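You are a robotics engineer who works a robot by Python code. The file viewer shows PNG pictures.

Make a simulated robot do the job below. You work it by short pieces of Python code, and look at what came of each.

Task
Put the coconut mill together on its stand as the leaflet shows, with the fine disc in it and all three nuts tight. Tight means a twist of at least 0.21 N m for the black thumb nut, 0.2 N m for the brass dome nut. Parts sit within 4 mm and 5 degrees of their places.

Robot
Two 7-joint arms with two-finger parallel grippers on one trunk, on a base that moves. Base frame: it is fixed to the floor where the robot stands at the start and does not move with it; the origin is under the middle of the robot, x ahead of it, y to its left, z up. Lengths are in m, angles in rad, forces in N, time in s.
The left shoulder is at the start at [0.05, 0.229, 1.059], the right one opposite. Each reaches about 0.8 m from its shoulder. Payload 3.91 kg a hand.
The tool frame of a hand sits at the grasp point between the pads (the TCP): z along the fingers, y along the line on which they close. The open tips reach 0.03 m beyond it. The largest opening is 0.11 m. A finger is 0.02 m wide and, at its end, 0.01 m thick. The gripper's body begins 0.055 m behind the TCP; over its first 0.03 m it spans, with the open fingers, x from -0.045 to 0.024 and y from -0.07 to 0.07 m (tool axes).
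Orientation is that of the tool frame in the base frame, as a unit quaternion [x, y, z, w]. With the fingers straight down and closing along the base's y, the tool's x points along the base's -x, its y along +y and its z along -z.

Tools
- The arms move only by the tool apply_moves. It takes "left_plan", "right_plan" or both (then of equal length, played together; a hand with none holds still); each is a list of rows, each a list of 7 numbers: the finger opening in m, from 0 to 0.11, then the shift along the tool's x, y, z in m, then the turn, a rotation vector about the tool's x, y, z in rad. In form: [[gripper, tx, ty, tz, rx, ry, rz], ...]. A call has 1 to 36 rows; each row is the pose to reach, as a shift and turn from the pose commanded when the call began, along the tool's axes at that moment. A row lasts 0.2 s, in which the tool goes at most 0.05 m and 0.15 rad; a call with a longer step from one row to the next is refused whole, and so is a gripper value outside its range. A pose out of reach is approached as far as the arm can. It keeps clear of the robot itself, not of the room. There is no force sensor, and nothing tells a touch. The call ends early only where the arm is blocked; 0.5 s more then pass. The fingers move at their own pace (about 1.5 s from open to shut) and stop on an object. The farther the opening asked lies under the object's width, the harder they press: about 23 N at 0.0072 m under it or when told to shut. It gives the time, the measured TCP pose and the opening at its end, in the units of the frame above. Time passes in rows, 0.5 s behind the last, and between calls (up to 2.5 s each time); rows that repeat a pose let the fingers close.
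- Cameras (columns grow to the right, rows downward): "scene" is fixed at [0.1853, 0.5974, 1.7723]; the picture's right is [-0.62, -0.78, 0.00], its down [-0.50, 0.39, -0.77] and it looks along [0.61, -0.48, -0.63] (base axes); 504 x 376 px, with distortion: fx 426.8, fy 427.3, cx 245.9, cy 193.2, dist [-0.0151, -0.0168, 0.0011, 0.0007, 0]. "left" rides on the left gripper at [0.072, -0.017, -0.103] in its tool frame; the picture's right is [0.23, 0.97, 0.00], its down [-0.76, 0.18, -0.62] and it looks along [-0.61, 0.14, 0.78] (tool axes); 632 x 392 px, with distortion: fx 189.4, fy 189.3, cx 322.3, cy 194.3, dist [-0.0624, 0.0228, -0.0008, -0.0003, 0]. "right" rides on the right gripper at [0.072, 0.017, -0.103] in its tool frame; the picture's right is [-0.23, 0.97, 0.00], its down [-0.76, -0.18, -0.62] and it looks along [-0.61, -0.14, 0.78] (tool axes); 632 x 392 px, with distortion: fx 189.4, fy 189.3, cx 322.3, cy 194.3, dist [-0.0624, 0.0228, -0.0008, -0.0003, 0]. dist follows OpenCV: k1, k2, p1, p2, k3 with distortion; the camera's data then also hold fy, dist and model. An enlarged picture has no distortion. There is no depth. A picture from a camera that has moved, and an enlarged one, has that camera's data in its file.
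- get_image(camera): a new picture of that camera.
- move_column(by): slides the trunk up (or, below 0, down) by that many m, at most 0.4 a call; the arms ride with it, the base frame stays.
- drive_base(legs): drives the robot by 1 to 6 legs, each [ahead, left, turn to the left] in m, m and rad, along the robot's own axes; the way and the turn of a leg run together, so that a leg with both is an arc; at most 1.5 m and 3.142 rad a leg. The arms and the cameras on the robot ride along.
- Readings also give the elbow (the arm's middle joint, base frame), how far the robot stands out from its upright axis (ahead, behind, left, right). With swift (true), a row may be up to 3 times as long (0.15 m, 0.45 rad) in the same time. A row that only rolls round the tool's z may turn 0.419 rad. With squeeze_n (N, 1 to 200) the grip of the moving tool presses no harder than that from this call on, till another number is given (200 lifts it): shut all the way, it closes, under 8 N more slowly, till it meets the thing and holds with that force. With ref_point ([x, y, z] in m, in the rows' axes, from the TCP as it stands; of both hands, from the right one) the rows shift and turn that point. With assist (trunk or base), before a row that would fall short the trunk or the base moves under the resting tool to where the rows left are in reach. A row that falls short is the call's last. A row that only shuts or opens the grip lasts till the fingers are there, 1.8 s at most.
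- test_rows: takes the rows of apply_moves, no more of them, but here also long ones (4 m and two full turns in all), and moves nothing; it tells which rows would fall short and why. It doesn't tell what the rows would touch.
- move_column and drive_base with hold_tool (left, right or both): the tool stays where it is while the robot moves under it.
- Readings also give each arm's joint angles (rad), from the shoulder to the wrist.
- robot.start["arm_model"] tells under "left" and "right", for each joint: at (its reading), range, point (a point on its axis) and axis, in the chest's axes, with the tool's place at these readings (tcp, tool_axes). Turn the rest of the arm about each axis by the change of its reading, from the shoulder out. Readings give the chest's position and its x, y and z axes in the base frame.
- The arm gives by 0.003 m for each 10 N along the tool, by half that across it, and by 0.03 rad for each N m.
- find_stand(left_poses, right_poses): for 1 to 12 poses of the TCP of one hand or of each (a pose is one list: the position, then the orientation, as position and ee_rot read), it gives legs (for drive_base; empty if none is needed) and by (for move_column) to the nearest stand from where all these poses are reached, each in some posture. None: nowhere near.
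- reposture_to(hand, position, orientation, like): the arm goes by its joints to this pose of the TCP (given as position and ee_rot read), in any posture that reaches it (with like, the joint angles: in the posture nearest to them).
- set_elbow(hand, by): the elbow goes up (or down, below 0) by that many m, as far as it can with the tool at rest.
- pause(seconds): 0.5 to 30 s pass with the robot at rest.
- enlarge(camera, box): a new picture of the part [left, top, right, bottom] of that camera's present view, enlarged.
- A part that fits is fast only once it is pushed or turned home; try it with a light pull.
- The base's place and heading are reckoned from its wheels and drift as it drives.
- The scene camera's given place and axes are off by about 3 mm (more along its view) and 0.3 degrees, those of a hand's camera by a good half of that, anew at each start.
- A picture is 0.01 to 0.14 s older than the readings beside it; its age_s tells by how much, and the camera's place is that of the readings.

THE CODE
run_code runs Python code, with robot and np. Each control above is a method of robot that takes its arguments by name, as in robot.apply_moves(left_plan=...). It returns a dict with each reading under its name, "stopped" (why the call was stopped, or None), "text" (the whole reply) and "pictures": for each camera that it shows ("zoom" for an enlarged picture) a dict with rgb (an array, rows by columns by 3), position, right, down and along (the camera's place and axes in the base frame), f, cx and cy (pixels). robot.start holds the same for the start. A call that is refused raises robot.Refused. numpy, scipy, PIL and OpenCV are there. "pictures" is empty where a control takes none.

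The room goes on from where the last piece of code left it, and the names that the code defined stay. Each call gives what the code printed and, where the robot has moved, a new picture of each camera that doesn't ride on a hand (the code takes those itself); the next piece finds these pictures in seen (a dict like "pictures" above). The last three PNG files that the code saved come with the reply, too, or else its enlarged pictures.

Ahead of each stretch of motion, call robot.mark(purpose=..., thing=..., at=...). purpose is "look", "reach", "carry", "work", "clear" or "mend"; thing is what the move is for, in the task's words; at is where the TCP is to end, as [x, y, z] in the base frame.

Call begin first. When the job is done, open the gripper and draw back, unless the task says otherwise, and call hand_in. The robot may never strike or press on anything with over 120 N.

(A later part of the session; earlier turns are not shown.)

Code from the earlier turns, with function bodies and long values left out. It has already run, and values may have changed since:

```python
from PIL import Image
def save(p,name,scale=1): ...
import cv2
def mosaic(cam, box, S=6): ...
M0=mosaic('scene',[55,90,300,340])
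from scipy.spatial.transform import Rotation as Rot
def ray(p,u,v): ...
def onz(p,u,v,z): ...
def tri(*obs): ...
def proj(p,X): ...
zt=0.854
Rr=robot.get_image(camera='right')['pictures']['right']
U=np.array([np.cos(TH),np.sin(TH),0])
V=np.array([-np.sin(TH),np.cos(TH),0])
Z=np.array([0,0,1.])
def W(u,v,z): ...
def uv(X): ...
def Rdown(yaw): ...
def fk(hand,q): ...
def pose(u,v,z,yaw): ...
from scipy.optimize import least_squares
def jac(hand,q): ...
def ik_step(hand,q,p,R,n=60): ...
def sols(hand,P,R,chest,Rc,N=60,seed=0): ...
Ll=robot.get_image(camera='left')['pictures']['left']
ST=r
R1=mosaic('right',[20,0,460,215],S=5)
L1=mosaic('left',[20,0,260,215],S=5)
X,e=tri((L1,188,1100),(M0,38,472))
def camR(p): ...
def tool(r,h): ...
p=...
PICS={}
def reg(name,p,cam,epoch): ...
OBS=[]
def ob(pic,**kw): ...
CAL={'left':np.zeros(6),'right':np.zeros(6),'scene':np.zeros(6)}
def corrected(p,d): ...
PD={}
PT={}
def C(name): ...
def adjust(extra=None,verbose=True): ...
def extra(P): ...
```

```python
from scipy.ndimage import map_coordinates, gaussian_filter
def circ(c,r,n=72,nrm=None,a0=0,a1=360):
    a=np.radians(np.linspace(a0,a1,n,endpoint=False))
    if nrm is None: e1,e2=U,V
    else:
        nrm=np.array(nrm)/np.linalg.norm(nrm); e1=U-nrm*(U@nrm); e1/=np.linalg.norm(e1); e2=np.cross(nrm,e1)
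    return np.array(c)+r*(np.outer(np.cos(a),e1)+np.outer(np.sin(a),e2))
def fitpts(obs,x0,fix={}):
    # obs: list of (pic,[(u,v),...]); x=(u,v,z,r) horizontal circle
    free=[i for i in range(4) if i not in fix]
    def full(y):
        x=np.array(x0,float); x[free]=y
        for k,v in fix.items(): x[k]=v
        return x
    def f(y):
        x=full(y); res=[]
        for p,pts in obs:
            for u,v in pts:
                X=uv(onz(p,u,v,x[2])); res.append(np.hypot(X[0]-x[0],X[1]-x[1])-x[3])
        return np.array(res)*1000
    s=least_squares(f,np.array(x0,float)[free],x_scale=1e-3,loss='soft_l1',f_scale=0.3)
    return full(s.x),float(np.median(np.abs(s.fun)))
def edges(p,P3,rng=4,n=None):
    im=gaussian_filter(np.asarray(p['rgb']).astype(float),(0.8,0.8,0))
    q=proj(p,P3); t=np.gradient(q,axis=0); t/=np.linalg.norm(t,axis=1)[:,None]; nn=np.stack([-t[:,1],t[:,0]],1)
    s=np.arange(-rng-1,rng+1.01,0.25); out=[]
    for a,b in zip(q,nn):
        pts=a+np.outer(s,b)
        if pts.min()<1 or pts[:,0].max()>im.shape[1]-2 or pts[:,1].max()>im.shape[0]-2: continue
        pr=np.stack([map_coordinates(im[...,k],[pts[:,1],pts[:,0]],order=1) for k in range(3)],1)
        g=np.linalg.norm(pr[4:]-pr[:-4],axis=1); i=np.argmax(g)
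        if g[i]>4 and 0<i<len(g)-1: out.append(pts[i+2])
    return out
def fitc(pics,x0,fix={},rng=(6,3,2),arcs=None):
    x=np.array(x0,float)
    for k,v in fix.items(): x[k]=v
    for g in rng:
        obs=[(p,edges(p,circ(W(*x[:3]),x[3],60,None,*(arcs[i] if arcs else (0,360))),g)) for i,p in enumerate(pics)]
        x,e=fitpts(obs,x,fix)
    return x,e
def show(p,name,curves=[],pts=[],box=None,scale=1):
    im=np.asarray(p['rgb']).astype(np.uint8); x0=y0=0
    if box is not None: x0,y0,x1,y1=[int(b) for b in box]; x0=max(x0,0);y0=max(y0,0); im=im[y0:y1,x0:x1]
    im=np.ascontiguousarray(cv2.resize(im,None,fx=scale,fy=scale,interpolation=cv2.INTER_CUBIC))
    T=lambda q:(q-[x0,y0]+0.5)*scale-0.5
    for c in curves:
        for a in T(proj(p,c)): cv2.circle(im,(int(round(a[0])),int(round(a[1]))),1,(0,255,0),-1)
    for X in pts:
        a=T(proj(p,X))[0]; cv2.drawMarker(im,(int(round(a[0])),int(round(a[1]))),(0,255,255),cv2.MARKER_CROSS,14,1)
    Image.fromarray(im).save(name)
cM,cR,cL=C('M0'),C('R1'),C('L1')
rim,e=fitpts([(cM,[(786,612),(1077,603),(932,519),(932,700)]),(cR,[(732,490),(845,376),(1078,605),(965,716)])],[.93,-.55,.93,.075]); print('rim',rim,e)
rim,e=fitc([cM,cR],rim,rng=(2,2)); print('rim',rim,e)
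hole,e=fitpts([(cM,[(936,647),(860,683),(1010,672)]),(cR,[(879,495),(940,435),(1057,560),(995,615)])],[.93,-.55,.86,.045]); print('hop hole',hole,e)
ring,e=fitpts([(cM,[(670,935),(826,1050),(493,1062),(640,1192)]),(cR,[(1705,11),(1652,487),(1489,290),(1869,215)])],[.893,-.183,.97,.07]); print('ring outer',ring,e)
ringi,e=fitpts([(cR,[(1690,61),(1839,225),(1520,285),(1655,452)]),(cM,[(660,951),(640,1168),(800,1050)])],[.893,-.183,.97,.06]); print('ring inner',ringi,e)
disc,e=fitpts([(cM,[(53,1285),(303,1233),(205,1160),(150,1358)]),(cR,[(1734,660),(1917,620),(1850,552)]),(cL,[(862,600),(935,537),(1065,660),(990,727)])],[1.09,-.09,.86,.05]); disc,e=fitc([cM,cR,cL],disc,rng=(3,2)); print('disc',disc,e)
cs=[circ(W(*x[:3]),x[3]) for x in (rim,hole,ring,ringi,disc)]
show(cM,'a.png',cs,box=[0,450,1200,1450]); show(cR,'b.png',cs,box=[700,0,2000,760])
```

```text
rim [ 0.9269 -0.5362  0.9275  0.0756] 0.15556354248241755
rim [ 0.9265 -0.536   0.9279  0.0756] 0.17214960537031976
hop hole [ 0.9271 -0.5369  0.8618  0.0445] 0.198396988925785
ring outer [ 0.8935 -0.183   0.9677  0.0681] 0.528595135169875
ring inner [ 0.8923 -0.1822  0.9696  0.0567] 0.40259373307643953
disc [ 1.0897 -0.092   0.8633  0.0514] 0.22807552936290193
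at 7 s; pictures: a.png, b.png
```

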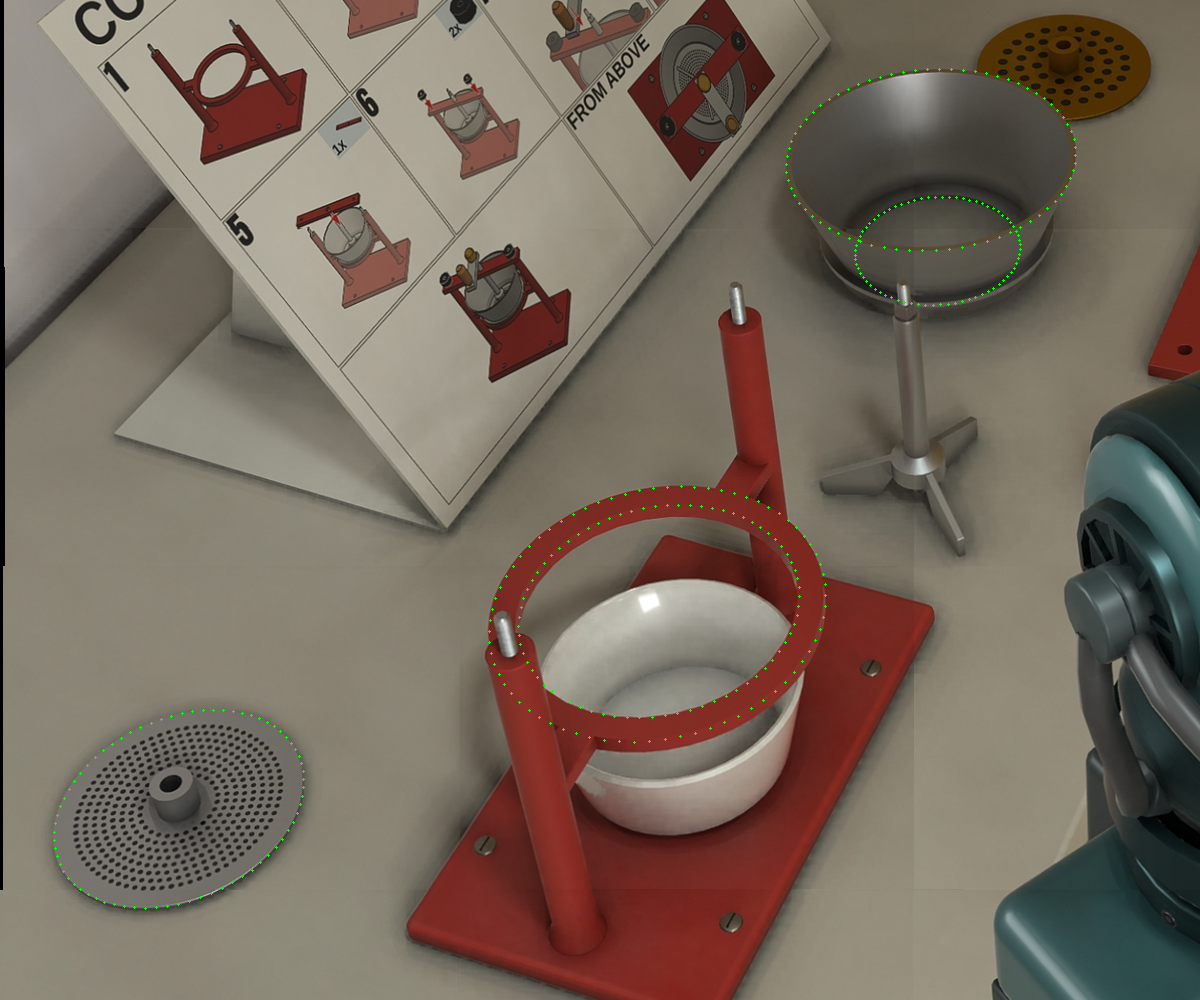

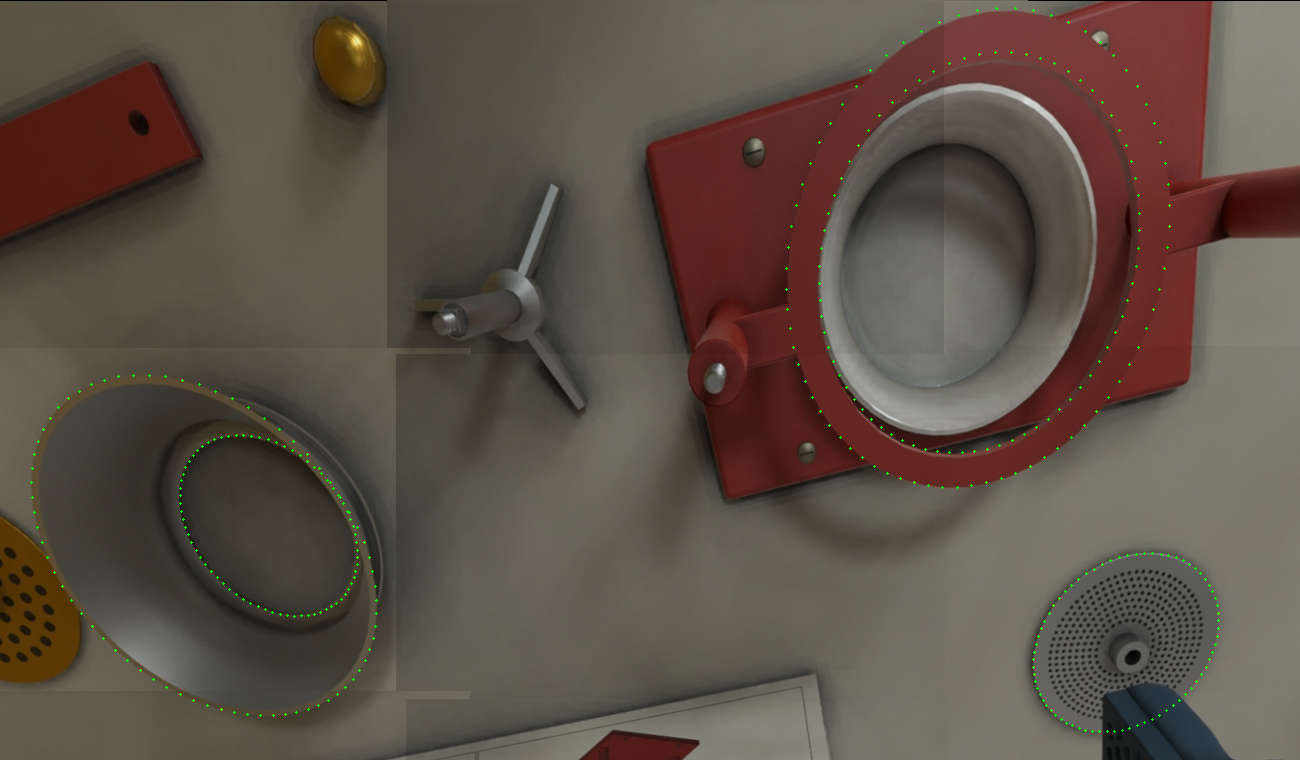

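```python
from scipy.spatial.transform import Slerp
ZT=0.860
CMD={h:tool(ST,h) for h in ['left','right']}; GRIP={'left':0.11,'right':0.11}
def Rt(yaw,tilt=0,tdir=0):
    # hand down, turned by yaw (deg; 0 = camera towards the robot); then fingers leaned by tilt (deg) towards table direction tdir (deg from U)
    a=np.radians(tdir); d=np.cos(a)*U+np.sin(a)*V
    return (Rot.from_rotvec(np.cross(-Z,d)*np.radians(tilt))*Rdown(np.radians(yaw))).as_matrix()
def path(h,wps,v=0.04,w=0.12,blend=0.03,n=None,ease=True):
    # wps: list of (p,R,g); returns list of absolute (p,R,g) rows on a rounded path
    P=[CMD[h][0]];Rs=[CMD[h][1]];G=[GRIP[h]]
    for x in wps:
        P.append(np.array(x[0],float) if x[0] is not None else P[-1]);Rs.append(x[1] if len(x)>1 and x[1] is not None else Rs[-1]);G.append(x[2] if len(x)>2 and x[2] is not None else G[-1])
    vs=[x[3] if len(x)>3 else v for x in wps]
    T=[0]
    for i in range(1,len(P)):
        T.append(T[-1]+max(np.linalg.norm(P[i]-P[i-1])/vs[i-1],Rot.from_matrix(Rs[i-1].T@Rs[i]).magnitude()/w,1e-3))
    T=np.array(T); P=np.array(P); sl=Slerp(T,Rot.from_matrix(np.array(Rs)))
    b=blend/v if len(P)>2 else 0
    if ease: b=max(b,0.75)
    N=n or int(np.ceil(T[-1]+2*b-1e-6)); N=max(N,1); out=[]
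    for k in range(1,N+1):
        t=-b+(T[-1]+2*b)*k/N; ts=np.clip(t+np.linspace(-b,b,21),0,T[-1])
        out.append((np.array([np.interp(ts,T,P[:,j]).mean() for j in range(3)]),sl(ts).mean().as_matrix(),float(np.interp(np.clip(t+b,0,T[-1]),T,G))))
    return out
def torows(h,ab,base=None):
    p0,R0=base or CMD[h]
    return [[round(float(g),5)]+[float(x) for x in R0.T@(p-p0)]+[float(x) for x in Rot.from_matrix(R0.T@R).as_rotvec()] for p,R,g in ab]
def chestT(r=None):
    r=r or ST; Rc=np.array(r['chest axes']).T; u,s,vt=np.linalg.svd(Rc); return np.array(r['chest position']),u@vt
def sim(h,ab,q=None,pr=True,ch=None):
    c,Rc=ch or chestT(); q=np.array(ST[h+'_joint angles'] if q is None else q); out=[]
    for p,R,g in ab:
        q,e=ik_step(h,q,Rc.T@(p-c),Rc.T@R); pts=fk(h,q)[2]; out.append((q,uv(c+Rc@pts[3]),uv(c+Rc@pts[5]),e))
    if pr:
        for i in sorted(set(list(range(0,len(out),max(1,len(out)//5)))+[len(out)-1])): print(i,out[i][0].round(2),'el',out[i][1].round(3),'wr',out[i][2].round(3),'err %.4f'%out[i][3])
    return out
def status(h):
    p,R=tool(ST,h); dp=uv(p-CMD[h][0])*1000; dr=uv(Rot.from_matrix(R@CMD[h][1].T).as_rotvec())*1000
    print(h,'t',ST['time_s'],'tcp',uv(p),'err mm',dp.round(1),'mrad',dr.round(0),'grip',ST[h+'_gripper_width'],'\n   q',ST[h+'_joint angles'],'elbow',uv(ST[h+'_elbow']).round(3),'chest',uv(ST['chest position']).round(3),'stopped',ST['stopped'])
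def run(plans,quiet=False,**kw):
    global ST
    n=max(len(a) for a in plans.values())
    for i in range(0,n,36):
        args={}
        for h,a in plans.items():
            a=list(a)+[a[-1]]*(n-len(a)); args[h+'_plan']=torows(h,a[i:i+36])
        r=robot.apply_moves(**args,**kw); ST=r
        for h,a in plans.items():
            x=a[min(i+35,len(a)-1)]; CMD[h]=(x[0],x[1]); GRIP[h]=x[2]
        if r['stopped']: print(r['text']); break
    if not quiet:
        for h in plans: status(h)
    return r
def go(h,wps,kw={},**k): return run({h:path(h,wps,**k)},**kw)
def grip(h,g,**kw): return run({h:[(CMD[h][0],CMD[h][1],g)]},**kw)
def test(h,ab):
    return robot.test_rows(**{h+'_plan':torows(h,ab[:36])})['text']
def mark(purpose,thing,p): robot.mark(purpose=purpose,thing=thing,at=[round(float(x),4) for x in p])
def D(a): a=np.radians(a); return np.cos(a)*U+np.sin(a)*V
az=0; Rg=Rt(-90+az,22,az); hc=W(.9267,-.5363,0)
pg=hc-D(az)*0.0735+Z*0.9255
ab=path('right',[(pg-Rg[:,2]*0.13+Z*.03,Rg,0.04),(pg-Rg[:,2]*0.06,Rg,0.04)]); print(len(ab),test('right',ab)); o=sim('right',ab)
Rp=Rt(-60,22,30); pp=W(.8937,-.1827,0)-D(30)*0.0735+Z*1.02
CM=CMD['right'];CMD['right']=(pg,Rg)
o=sim('right',path('right',[(pg+Z*0.2,Rg),(pp+Z*0.11,Rp),(pp,Rp)]),o[-1][0]);CMD['right']=CM
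```

```text
18 right hand would fall short: row 11, 12, 13, 14, 15, 16, 17, 18 (row 11: joint 4 at its end (1 is at the shoulder); short by 0.008 m and 0.035 rad; the last pose is in reach with the trunk moved by -0.2 m; with assist the robot looks for a place from which the rows are in reach)
0 [ 2.49  0.26 -2.08  1.57 -0.69  1.45 -2.08] el [ 0.77  -0.53   1.473] wr [ 0.935 -0.279  1.454] err 0.0000
3 [ 2.61  0.45 -2.22  1.92 -0.75  1.21 -1.74] el [ 0.732 -0.589  1.478] wr [ 0.893 -0.343  1.413] err 0.0000
6 [ 2.77  0.61 -2.43  2.22 -0.89  1.01 -1.38] el [ 0.687 -0.636  1.476] wr [ 0.847 -0.405  1.369] err 0.0000
9 [ 2.83  0.9  -2.56  2.46 -1.25  1.02 -0.91] el [ 0.657 -0.705  1.424] wr [ 0.801 -0.461  1.324] err 0.0000
12 [ 2.73  1.35 -2.57  2.51 -1.61  1.31 -0.67] el [ 0.627 -0.769  1.303] wr [ 0.793 -0.519  1.286] err 0.0364
15 [ 1.96  1.6  -2.15  2.51 -2.05  1.25 -0.57] el [ 0.592 -0.78   1.23 ] wr [ 0.784 -0.551  1.196] err 0.0398
17 [ 1.7   1.54 -2.12  2.51 -2.27  1.14 -0.43] el [ 0.607 -0.779  1.23 ] wr [ 0.774 -0.542  1.151] err 0.0160
0 [ 1.62  1.44 -2.19  2.44 -2.41  1.06 -0.31] el [ 0.638 -0.774  1.229] wr [ 0.782 -0.536  1.114] err 0.0000
3 [ 1.86  1.54 -1.93  2.51 -1.95  1.32 -0.53] el [ 0.61  -0.779  1.239] wr [ 0.792 -0.54   1.224] err 0.0102
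6 [ 2.01  1.38 -1.71  2.51 -1.62  1.5  -0.48] el [ 0.652 -0.77   1.268] wr [ 0.79  -0.505  1.306] err 0.0109
9 [ 1.95  0.91 -1.63  2.51 -1.61  1.45 -0.19] el [ 0.771 -0.7    1.313] wr [ 0.781 -0.4    1.307] err 0.0084
12 [ 1.93  0.47 -1.59  2.38 -1.63  1.4  -0.06] el [ 0.845 -0.59   1.338] wr [ 0.769 -0.301  1.305] err 0.0000
15 [ 1.82  0.27 -1.74  2.29 -1.85  1.32  0.  ] el [ 0.873 -0.529  1.309] wr [ 0.768 -0.255  1.243] err 0.0000
17 [ 1.73  0.24 -1.85  2.28 -2.01  1.29  0.06] el [ 0.88  -0.521  1.281] wr [ 0.768 -0.255  1.196] err 0.0000
at 7 s; pictures: scene
```

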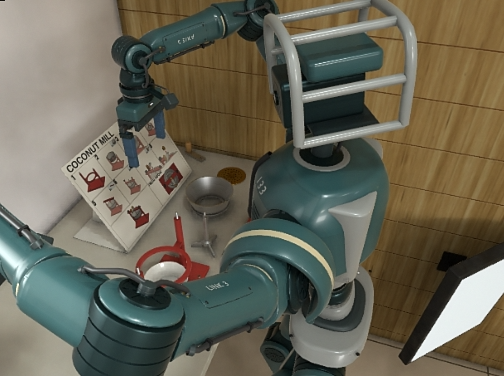

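```python
for az,yaw in [(150,60),(150,-120)]:
    Rg=Rt(yaw,22,az); pg=hc-D(az)*0.0735+Z*0.9255
    ab=path('right',[(pg-Rg[:,2]*0.10+Z*.04,Rg,0.04),(pg,Rg,0.04)]); print(len(ab),test('right',ab)); o=sim('right',ab)
    Rp=Rg; pp=W(.8937,-.1827,0)-D(az)*0.0735+Z*1.02
    CM=CMD['right'];CMD['right']=(pg,Rg)
    o=sim('right',path('right',[(pg+Z*0.22,Rg),(pp+Z*0.13,Rp),(pp,Rp)]),o[-1][0]);CMD['right']=CM
```

```text
15 right hand would fall short: row 8, 9, 10, 11, 12, 13, 14, 15 (row 8: joint 6, 7 at its end (1 is at the shoulder); short by 0.028 m and 0.087 rad; another posture of the arm reaches the last pose; with assist the robot looks for a place from which the rows are in reach)
0 [ 2.46  0.27 -2.07  1.55 -0.7   1.46 -2.17] el [ 0.776 -0.533  1.467] wr [ 0.944 -0.284  1.451] err 0.0000
3 [ 2.32  0.57 -2.12  1.67 -0.84  1.42 -2.6 ] el [ 0.784 -0.619  1.414] wr [ 0.982 -0.394  1.388] err 0.0000
6 [ 1.69  0.85 -1.47  1.58 -1.24  1.78 -3.  ] el [ 0.796 -0.688  1.265] wr [ 1.027 -0.503  1.321] err 0.0000
9 [ 1.17  0.86 -0.88  1.87 -1.33  2.01 -3.  ] el [ 0.781 -0.692  1.166] wr [ 0.966 -0.489  1.289] err 0.1595
12 [ 0.91  0.82 -0.76  2.01 -1.46  2.01 -3.  ] el [ 0.764 -0.684  1.113] wr [ 0.937 -0.47   1.233] err 0.2080
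14 [ 0.8   0.78 -0.73  2.04 -1.55  2.01 -3.  ] el [ 0.754 -0.677  1.089] wr [ 0.928 -0.461  1.206] err 0.2166
0 [ 0.83  0.79 -0.73  2.04 -1.52  2.01 -3.  ] el [ 0.756 -0.679  1.095] wr [ 0.929 -0.463  1.212] err 0.2111
4 [ 1.18  0.89 -0.88  1.95 -1.25  2.01 -3.  ] el [ 0.775 -0.7    1.171] wr [ 0.946 -0.487  1.298] err 0.1640
8 [ 1.38  0.78 -1.    1.8  -1.2   2.01 -3.  ] el [ 0.81  -0.672  1.203] wr [ 0.977 -0.459  1.333] err 0.0871
12 [ 1.39  0.43 -1.02  1.51 -1.35  2.01 -3.  ] el [ 0.864 -0.58   1.197] wr [ 1.027 -0.362  1.325] err 0.0017
16 [ 1.36  0.18 -1.13  1.39 -1.46  1.87 -2.93] el [ 0.881 -0.503  1.182] wr [ 1.019 -0.255  1.281] err 0.0000
19 [ 1.23  0.2  -1.21  1.41 -1.57  1.75 -3.  ] el [ 0.869 -0.511  1.14 ] wr [ 1.017 -0.255  1.197] err 0.0024
23 every row is in reach
0 [ 2.48  0.24 -2.08  1.53 -0.68  1.47 -2.1 ] el [ 0.774 -0.525  1.471] wr [ 0.943 -0.276  1.454] err 0.0000
4 [ 2.46  0.34 -2.27  1.59 -0.67  1.44 -1.82] el [ 0.775 -0.556  1.461] wr [ 0.979 -0.341  1.407] err 0.0000
8 [ 2.42  0.42 -2.47  1.57 -0.64  1.41 -1.57] el [ 0.781 -0.582  1.443] wr [ 1.016 -0.416  1.358] err 0.0000
12 [ 2.31  0.54 -2.57  1.47 -0.66  1.42 -1.3 ] el [ 0.791 -0.616  1.408] wr [ 1.05  -0.499  1.307] err 0.0000
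16 [ 2.14  0.66 -2.57  1.28 -0.69  1.47 -1.04] el [ 0.8   -0.648  1.359] wr [ 1.076 -0.588  1.256] err 0.0000
20 [ 1.93  0.71 -2.57  1.26 -0.72  1.28 -0.92] el [ 0.811 -0.662  1.305] wr [ 1.064 -0.615  1.149] err 0.0000
22 [ 1.83  0.71 -2.57  1.28 -0.74  1.17 -0.92] el [ 0.818 -0.66   1.284] wr [ 1.052 -0.609  1.102] err 0.0000
0 [ 1.86  0.72 -2.57  1.3  -0.74  1.19 -0.9 ] el [ 0.815 -0.662  1.291] wr [ 1.052 -0.609  1.114] err 0.0000
4 [ 2.2   0.77 -2.56  1.38 -0.73  1.48 -0.82] el [ 0.775 -0.675  1.36 ] wr [ 1.052 -0.609  1.263] err 0.0000
8 [ 2.3   0.63 -2.47  1.49 -0.61  1.49 -0.61] el [ 0.781 -0.64   1.398] wr [ 1.043 -0.515  1.323] err 0.0000
12 [ 2.25  0.34 -2.33  1.5  -0.47  1.34 -0.36] el [ 0.817 -0.556  1.414] wr [ 1.029 -0.362  1.325] err 0.0000
16 [ 2.13  0.08 -2.27  1.39 -0.42  1.21 -0.25] el [ 0.846 -0.475  1.392] wr [ 1.019 -0.255  1.281] err 0.0000
19 [ 1.98  0.04 -2.34  1.39 -0.48  1.06 -0.28] el [ 0.867 -0.464  1.349] wr [ 1.019 -0.255  1.196] err 0.0000
at 7 s; pictures: scene
```

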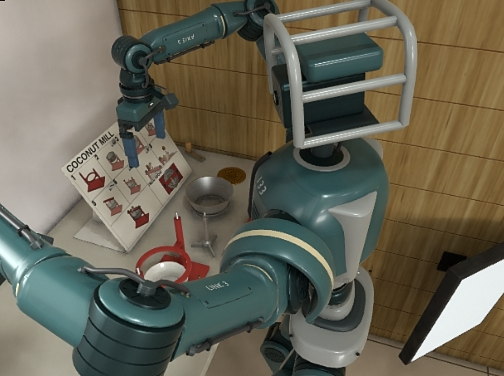

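```python
az=150; Rg=Rt(-120,22,az); pg=hc-D(az)*0.0735+Z*0.9255
mark('reach','hopper',pg)
go('right',[(pg-Rg[:,2]*0.11+Z*.03,Rg,0.04),(pg-Rg[:,2]*0.065,Rg,0.04)],w=0.14)
p=robot.get_image(camera='right')['pictures']['right']; save(p,'right.png',2)
R2=mosaic('right',[90,0,540,230],S=4); save(R2,'R2.png'); reg('R2',R2,'right',1); PICS['R2']['tool']=tool(ST,'right')
```

```text
right t 11.1 tcp [ 1.014  -0.5854  0.9854] err mm [ 2.5 -0.2 -0.4] mrad [ 3. -1.  2.] grip 0.0398 
   q [1.754, 0.836, -2.159, 1.211, -1.0, 1.47, -0.82] elbow [ 0.8   -0.685  1.262] chest [ 0.526 -0.242  1.237] stopped None
at 11 s; pictures: scene, right.png
```

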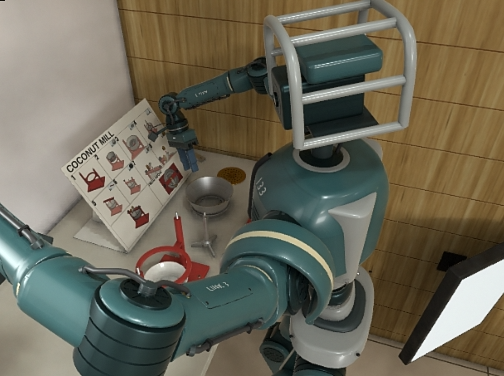

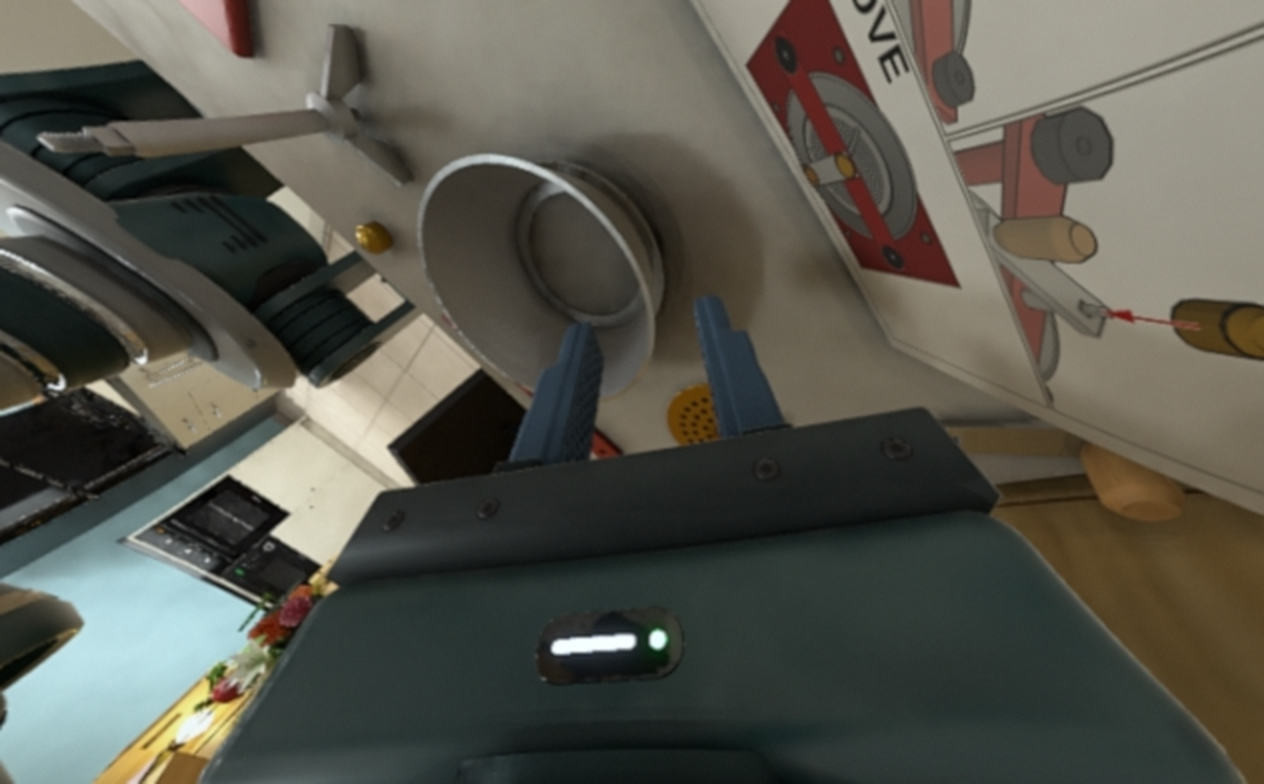

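```python
c2=C('R2'); print(R2['rgb'].shape)
x,e=fitc([c2],rim,fix={3:0.0756},rng=(8,4,2),arcs=[(0,360)]); print(x,e)
show(c2,'a.png',[circ(W(*rim[:3]),rim[3]),circ(W(*hole[:3]),hole[3])],box=[500,200,1400,1100],scale=1.3)
p=robot.enlarge(camera='right',box=[10,5,220,135])['pictures']['zoom']; save(p,'b.png',2.5); reg('R2r',p,'right',1)
p=robot.enlarge(camera='right',box=[10,45,90,95])['pictures']['zoom']; save(p,'c.png',2); reg('R2t',p,'right',1)
```

```text
(1084, 2122, 3)
[ 0.9231 -0.5386  0.9253  0.0756] 0.26337048327941537
at 11 s; pictures: a.png, b.png, c.png
```

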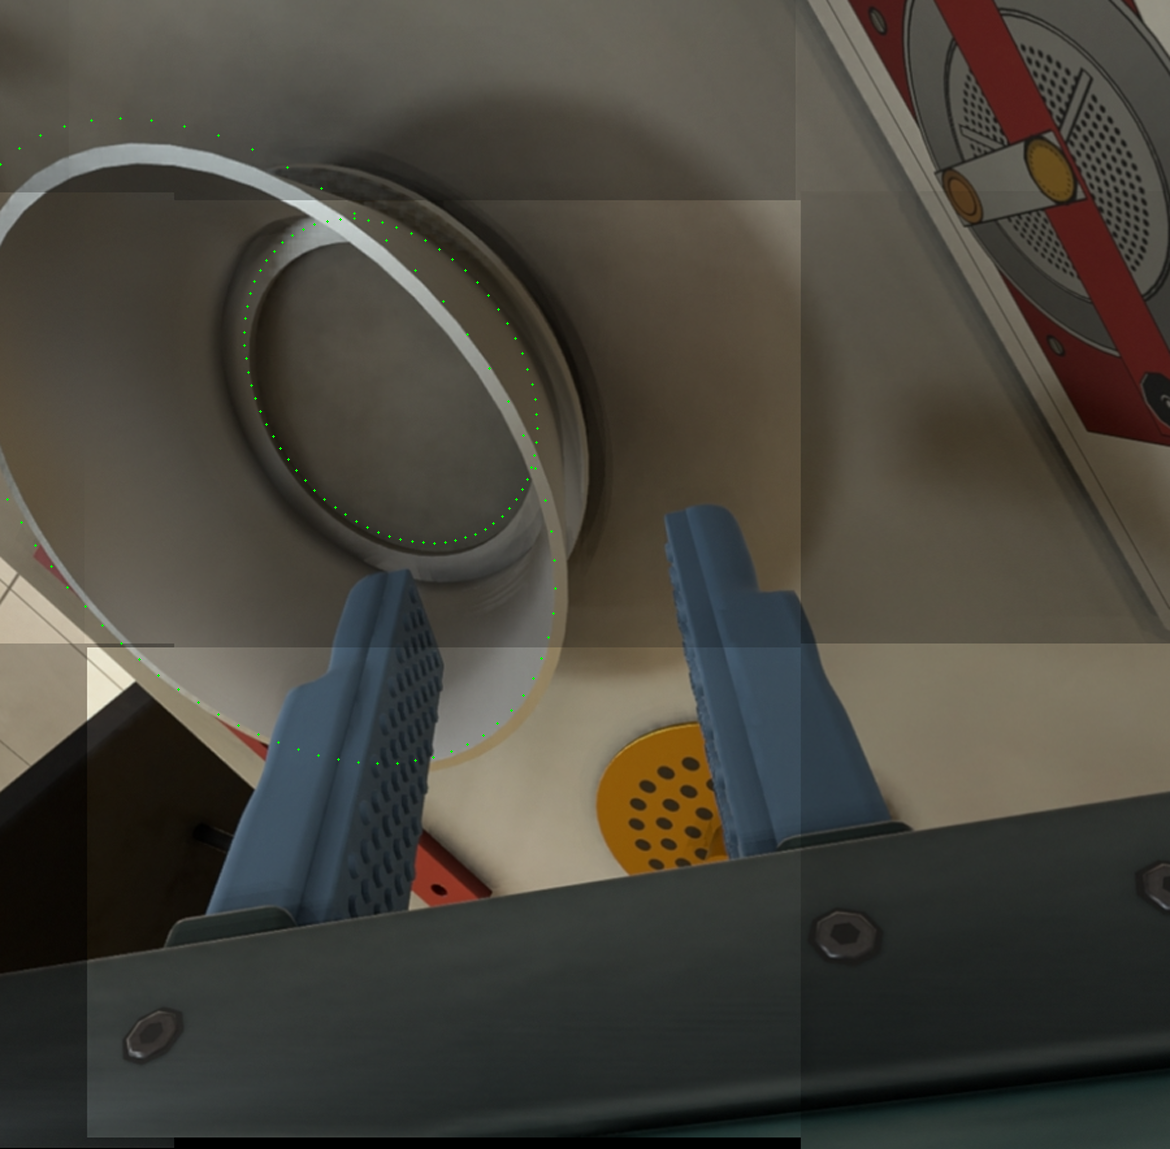

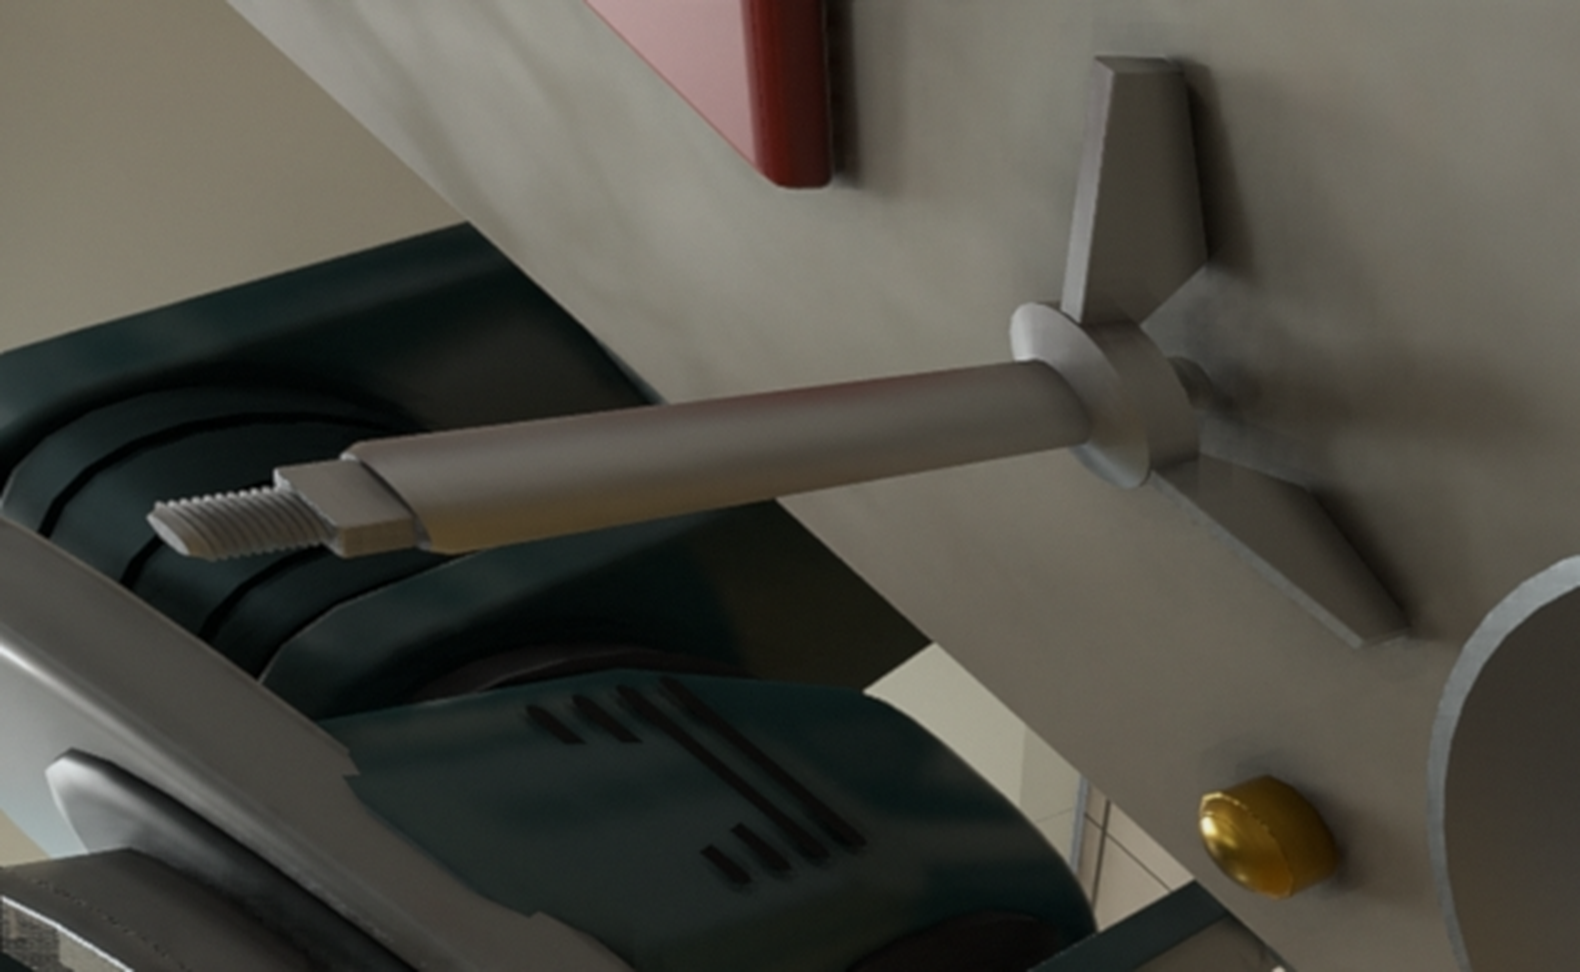

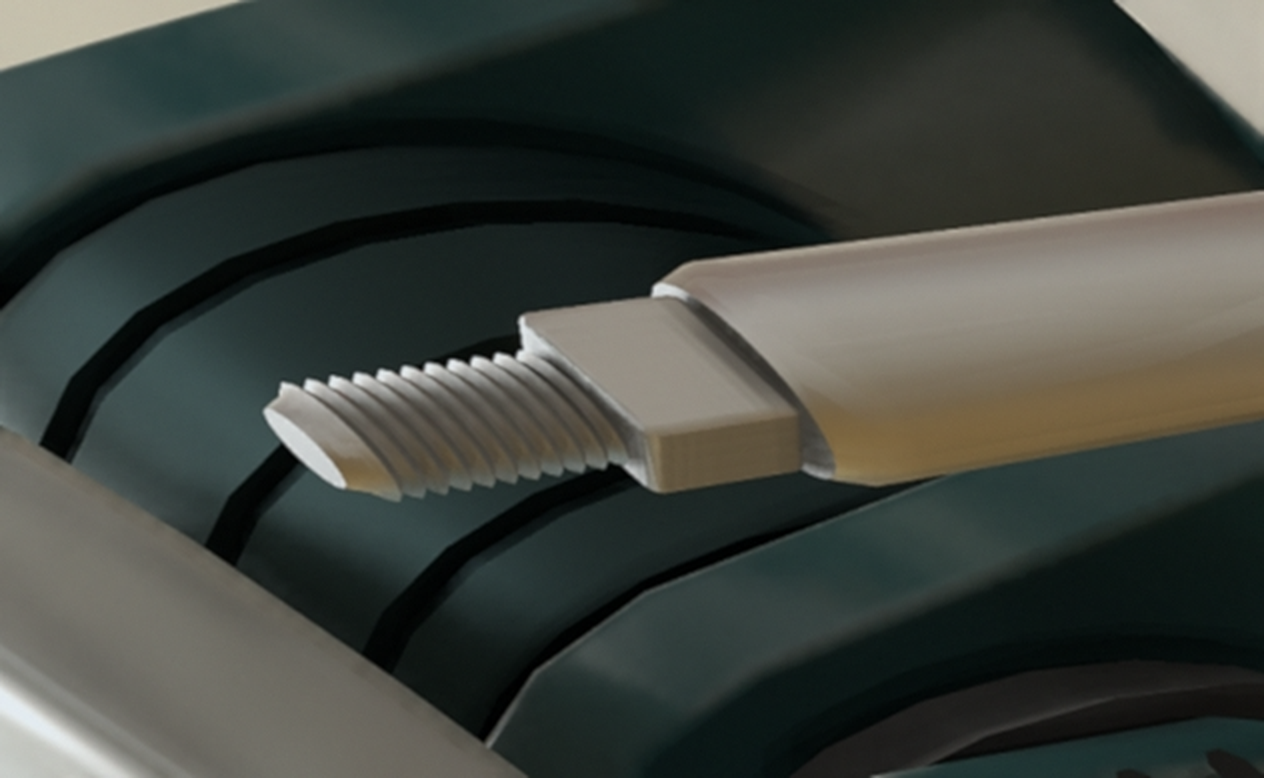

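```python
COBS=[]; CIR={}
def cob(pic,name,x,rng=2,arc=(0,360),n=24,sig=1.5):
    pts=edges(C(pic),circ(W(*x[:3]),x[3],n,None,*arc),rng)
    COBS[:]=[c for c in COBS if not(c[0]==pic and c[1]==name)]; COBS.append((pic,name,np.array(pts),sig)); CIR.setdefault(name,np.array(x,float))
def grp(n): return PICS[n].get('grp',n)
def C(name):
    p=PICS[name]; return corrected(p,CAL[p['cam']]+PD.get(grp(name),np.zeros(6)))
SIGP,SIGR=.0007,.002
def adjust(extra=None,verbose=True,only=None):
    from collections import Counter
    cnt=Counter(k for k,g in {(o[1],grp(o[0])) for o in OBS}); names=sorted(k for k in cnt if cnt[k]>1)
    used={o[0] for o in OBS}|{c[0] for c in COBS}
    pics=sorted({grp(n) for n in used if PICS[n]['cam']!='scene'}); cn=sorted({c[1] for c in COBS})
    X0=[PT[k] if k in PT else tri(*[(C(o[0]),o[2],o[3]) for o in OBS if o[1]==k])[0] for k in names]
    cams=['left','right','scene']; a=18+6*len(pics); b=a+3*len(names)
    x0=np.r_[np.concatenate([CAL[c] for c in cams]),np.concatenate([PD.get(n,np.zeros(6)) for n in pics]),np.ravel(X0),np.ravel([CIR[k] for k in cn])]
    def unpack(x):
        return {c:x[6*i:6*i+6] for i,c in enumerate(cams)},{n:x[18+6*i:24+6*i] for i,n in enumerate(pics)},dict(zip(names,x[a:b].reshape(-1,3))),dict(zip(cn,x[b:].reshape(-1,4)))
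    obs=sorted([o for o in OBS if o[1] in names],key=lambda o:o[0]); byp={}
    for o in obs: byp.setdefault(o[0],[]).append(o)
    base={n:(np.array(PICS[n]['position'],float),camR(PICS[n])) for n in used}
    def f(x):
        cal,pd,P,K=unpack(x); res=[]; cp={}
        for n in used:
            d=cal[PICS[n]['cam']]+pd.get(grp(n),0); o,R=base[n]; cp[n]=(o+R@d[:3],R@cv2.Rodrigues(d[3:])[0])
        for n,os_ in byp.items():
            o,R=cp[n]; p=PICS[n]; X=(np.array([P[q[1]] for q in os_])-o)@R; m=np.array([q[2:] for q in os_],float)
            res.append(((X[:,:2]/X[:,2:]*p['f']+[p['cx'],p['cy']]-m[:,:2])/m[:,2:]).ravel())
        for n,k,pts,sg in COBS:
            o,R=cp[n]; p=PICS[n]; c=W(*K[k][:3]); d=np.c_[(pts-[p['cx'],p['cy']])/p['f'],np.ones(len(pts))]@R.T
            t=(c[2]-o[2])/d[:,2]; X=o+d*t[:,None]; res.append((np.linalg.norm(X-c,axis=1)-K[k][3])/t*p['f']/sg)
        for c in cams: res.append(cal[c]/(np.r_[[.03]*3,[.03]*3] if c=='scene' else np.r_[[.0012]*3,[.002]*3]))
        for n in pics: res.append(pd[n]/np.r_[[SIGP]*3,[SIGR]*3])
        if extra: res.append(np.array(extra(P,K)))
        return np.concatenate(res)
    s=least_squares(f,x0,x_scale=1e-3,loss='soft_l1',f_scale=2,max_nfev=40); cal,pd,P,K=unpack(s.x); CAL.update(cal);PD.update(pd);PT.update(P);CIR.update(K)
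    if verbose:
        r=s.fun[:2*len(obs)].reshape(-1,2); print('rms',r.std().round(2),'cost',round(s.cost,1))
        for o,e in zip(obs,r):
            if np.abs(e).max()>2: print('  big',o,e)
        for c in cams: print(c,(CAL[c]*1000).round(1))
        for n in pics[-6:]: print(' pd',n,(PD[n]*1000).round(1))
        for k in names:
            if only is None or k in only: print(k,uv(P[k]))
        for k in cn:
            if only is None or k in only: print(k,K[k])
def extra(P,K):
    return [(P['studL'][2]-P['studR'][2])/2e-4,(P['bh1'][2]-P['bh3'][2])/2e-4,(P['bh1'][2]-P['bh2'][2])/2e-4,(P['sNL'][2]-P['sNR'][2])/2e-4,(P['sNL'][2]-P['sFL'][2])/2e-4,(P['fine'][2]-P['coarse'][2])/2e-4]
PICS['R2r']['grp']='R2';PICS['R2t']['grp']='R2'
cob('M0','rim',rim);cob('R1','rim',rim)
x,e=fitpts([(c2,[(500+u/1.3,200+v/1.3) for u,v in [(140,143),(0,222),(567,600),(440,770),(125,648),(0,480),(430,280)]])],rim,fix={3:.0756}); print(x,e)
x,e=fitc([c2],x,fix={3:0.0756},rng=(2,2)); print(x,e); cob('R2','rim',x)
for n in ['M0','R1','L1']: cob(n,'disc',disc)
ob('R2',bh1=(500+438/1.3,200+889/1.3),lfBR=tuple(proj(R2,np.add(*ray(p:=robot.get_image(camera='right')['pictures']['right'],890/2,343/2)))[0])+(4,))
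ob('R2t',rtip=(305/2,449/2,2))
ob('R2r',bl1=(1104/2.5,58/2.5,1.5),bl2=(1358/2.5,646/2.5,1.5))
ob('R1',bl1=(1281,408),bl2=(1117,305),bl3=(1254,186)); ob('M0',bl1=(821,932),bl2=(975,869),bl3=(961,990))
adjust(extra)
```

```text
[ 0.9263 -0.5406  0.9281  0.0756] 0.10176428597226395
[ 0.9259 -0.5405  0.9274  0.0756] 0.055859792241902406
rms 0.57 cost 25.5
  big ('M0', 'bl1', 821, 932, 1.2) [ 0.0341 -2.988 ]
  big ('R1', 'bl1', 1281, 408, 1.2) [ 2.4088 -1.1844]
left [-0.4  0.4  0.4  0.3 -0.5  0.2]
right [-1.  -1.9 -1.4 -0.3  0.2  0.1]
scene [ 5.4  6.   1.   2.  -4.8 -4.9]
 pd L1 [-0.1  0.1  0.1  0.3 -0.5  0.2]
 pd R1 [-0.3  0.  -0.5 -0.4  0.3 -1. ]
 pd R2 [-0.  -0.6  0.1  0.1 -0.   1.1]
bh1 [ 0.7811 -0.6879  0.8688]
bh2 [ 0.7765 -0.5946  0.8688]
bh3 [ 0.7715 -0.5009  0.8688]
bl1 [ 0.9077 -0.3546  0.8707]
bl2 [ 0.8531 -0.4153  0.872 ]
bl3 [ 0.8281 -0.3394  0.8716]
coarse [ 0.9196 -0.7139  0.8783]
crh [ 1.0596 -0.769   0.8695]
fine [ 1.0882 -0.094   0.8783]
footL [ 1.2595 -0.2757  0.8583]
lfBL [ 1.0654 -0.2698  0.865 ]
lfBR [ 1.0575 -0.6878  0.8652]
lfTL [ 1.2205 -0.277   1.1206]
rtip [ 0.8628 -0.3698  0.9973]
sFL [ 0.9485 -0.1129  0.8746]
sNL [ 0.8339 -0.113   0.8746]
sNR [ 0.836  -0.2537  0.8745]
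studL [ 0.892  -0.09    1.0653]
studR [ 0.8931 -0.2775  1.0653]
tcorner [ 0.7274 -0.8343  0.8573]
disc [ 1.0884 -0.0934  0.8635  0.0513]
rim [ 0.9256 -0.5387  0.9265  0.0758]
at 11 s; pictures: none, as the robot has not moved
```

```python
hc=W(.9256,-.5392,0); pg=hc-D(az)*0.0735+Z*0.924-W(0.0015,0,0)
mark('reach','hopper',pg)
go('right',[(pg,Rg,0.03)],v=0.025)
grip('right',0.0)
p=robot.get_image(camera='right')['pictures']['right']; save(p,'right.png',2)
```

```text
right t 12.4 tcp [ 0.9907 -0.5759  0.9242] err mm [2.9 0.1 0.2] mrad [ 3. -1.  2.] grip 0.0313 
   q [1.644, 0.852, -2.168, 1.283, -1.042, 1.326, -0.791] elbow [ 0.797 -0.69   1.24 ] chest [ 0.526 -0.242  1.237] stopped None
right t 13.1 tcp [ 0.9905 -0.5756  0.9245] err mm [2.7 0.3 0.5] mrad [ 3. -3.  1.] grip 0.0025 
   q [1.644, 0.853, -2.168, 1.285, -1.042, 1.325, -0.792] elbow [ 0.795 -0.686  1.241] chest [ 0.526 -0.241  1.237] stopped None
at 13 s; pictures: scene, right.png
```

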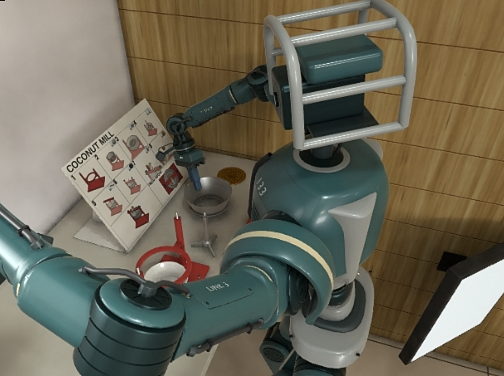

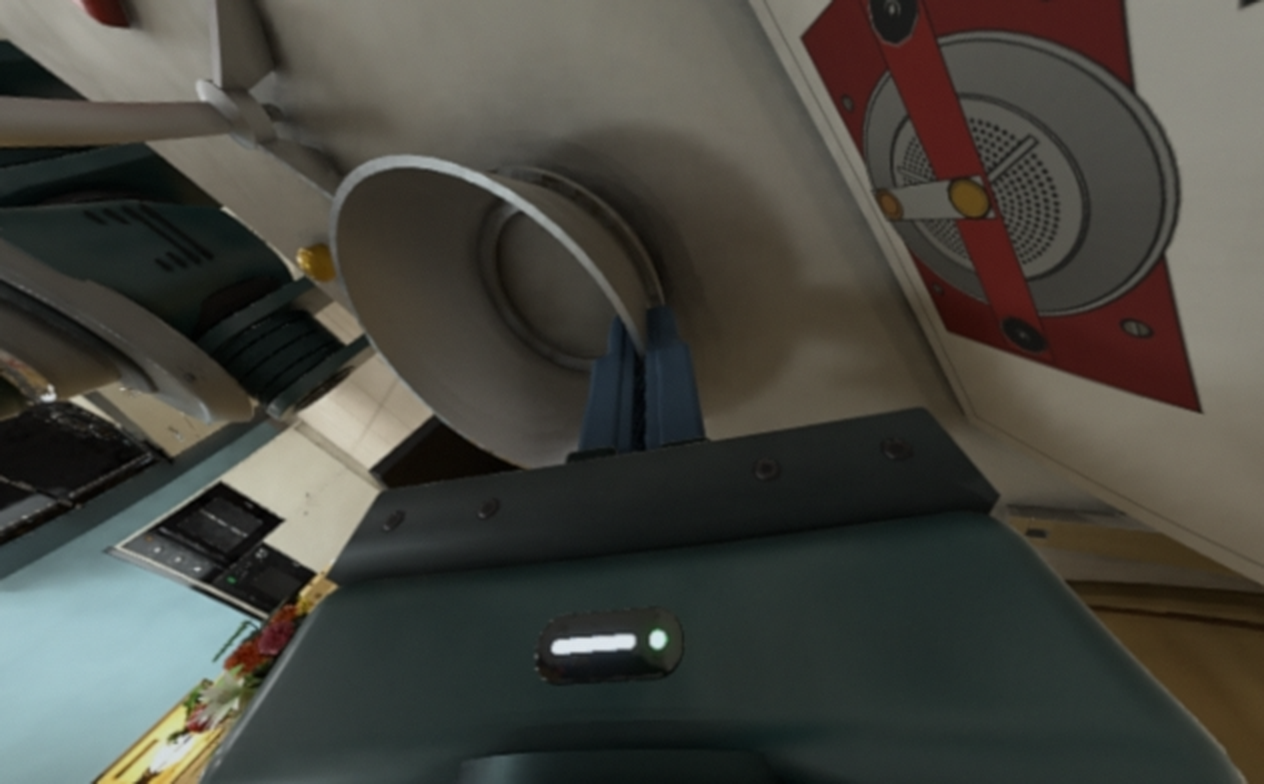

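```python
def sync(h,a=1.0):
    p,R=tool(ST,h); p0,R0=CMD[h]
    CMD[h]=(p0+a*(p-p0),(Rot.from_rotvec(a*Rot.from_matrix(R@R0.T).as_rotvec())*Rot.from_matrix(R0)).as_matrix())
sync('right',0.9); pg,Rg=CMD['right']
SC=W(.8926,-.1838,0)
off=pg-(hc+Z*ZT)   # tcp relative to the hopper's bottom centre
mark('carry','hopper',SC+Z*0.958+off)
go('right',[(pg+Z*0.13,),(W(.915,-.47,1.095)+off,),(SC+Z*1.10+off,),(SC+Z*1.0+off,None,None,0.03)],blend=0.035)
p=robot.get_image(camera='right')['pictures']['right']; save(p,'right.png',2)
```

```text
right t 17.3 tcp [ 0.9552 -0.2203  1.0633] err mm [-2.   0.  -1.2] mrad [-0.  2.  0.] grip 0.0 
   q [1.862, 0.195, -1.991, 1.419, -0.817, 1.267, -0.049] elbow [ 0.874 -0.509  1.321] chest [ 0.525 -0.241  1.24 ] stopped None
at 17 s; pictures: scene, right.png
```

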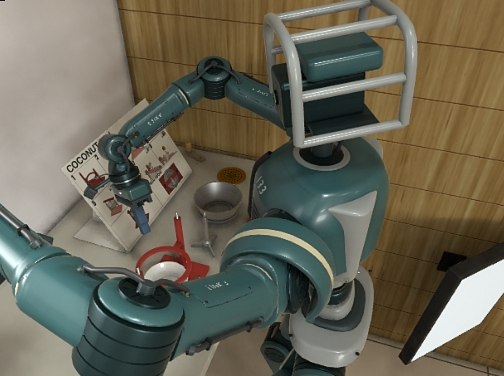

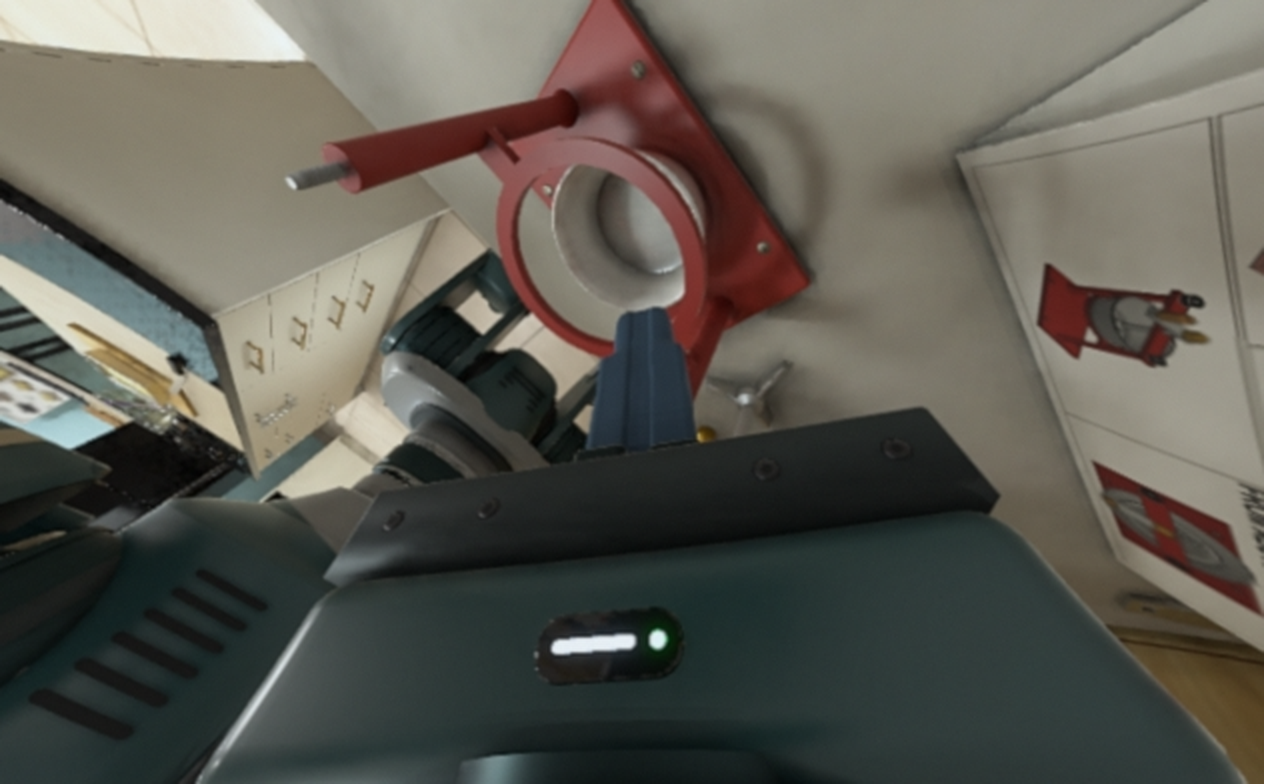

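```python
p=robot.enlarge(camera='scene',box=[178,160,262,223])['pictures']['zoom']; reg('S3',p,'scene',1); save(p,'a.png',2.5)
R3=mosaic('right',[130,10,430,230],S=5); reg('R3',R3,'right',1); save(R3,'b.png')
q=robot.enlarge(camera='right',box=[280,140,370,235])['pictures']['zoom']; save(q,'c.png',2); F0=q
```

```text
at 17 s; pictures: a.png, b.png, c.png
```

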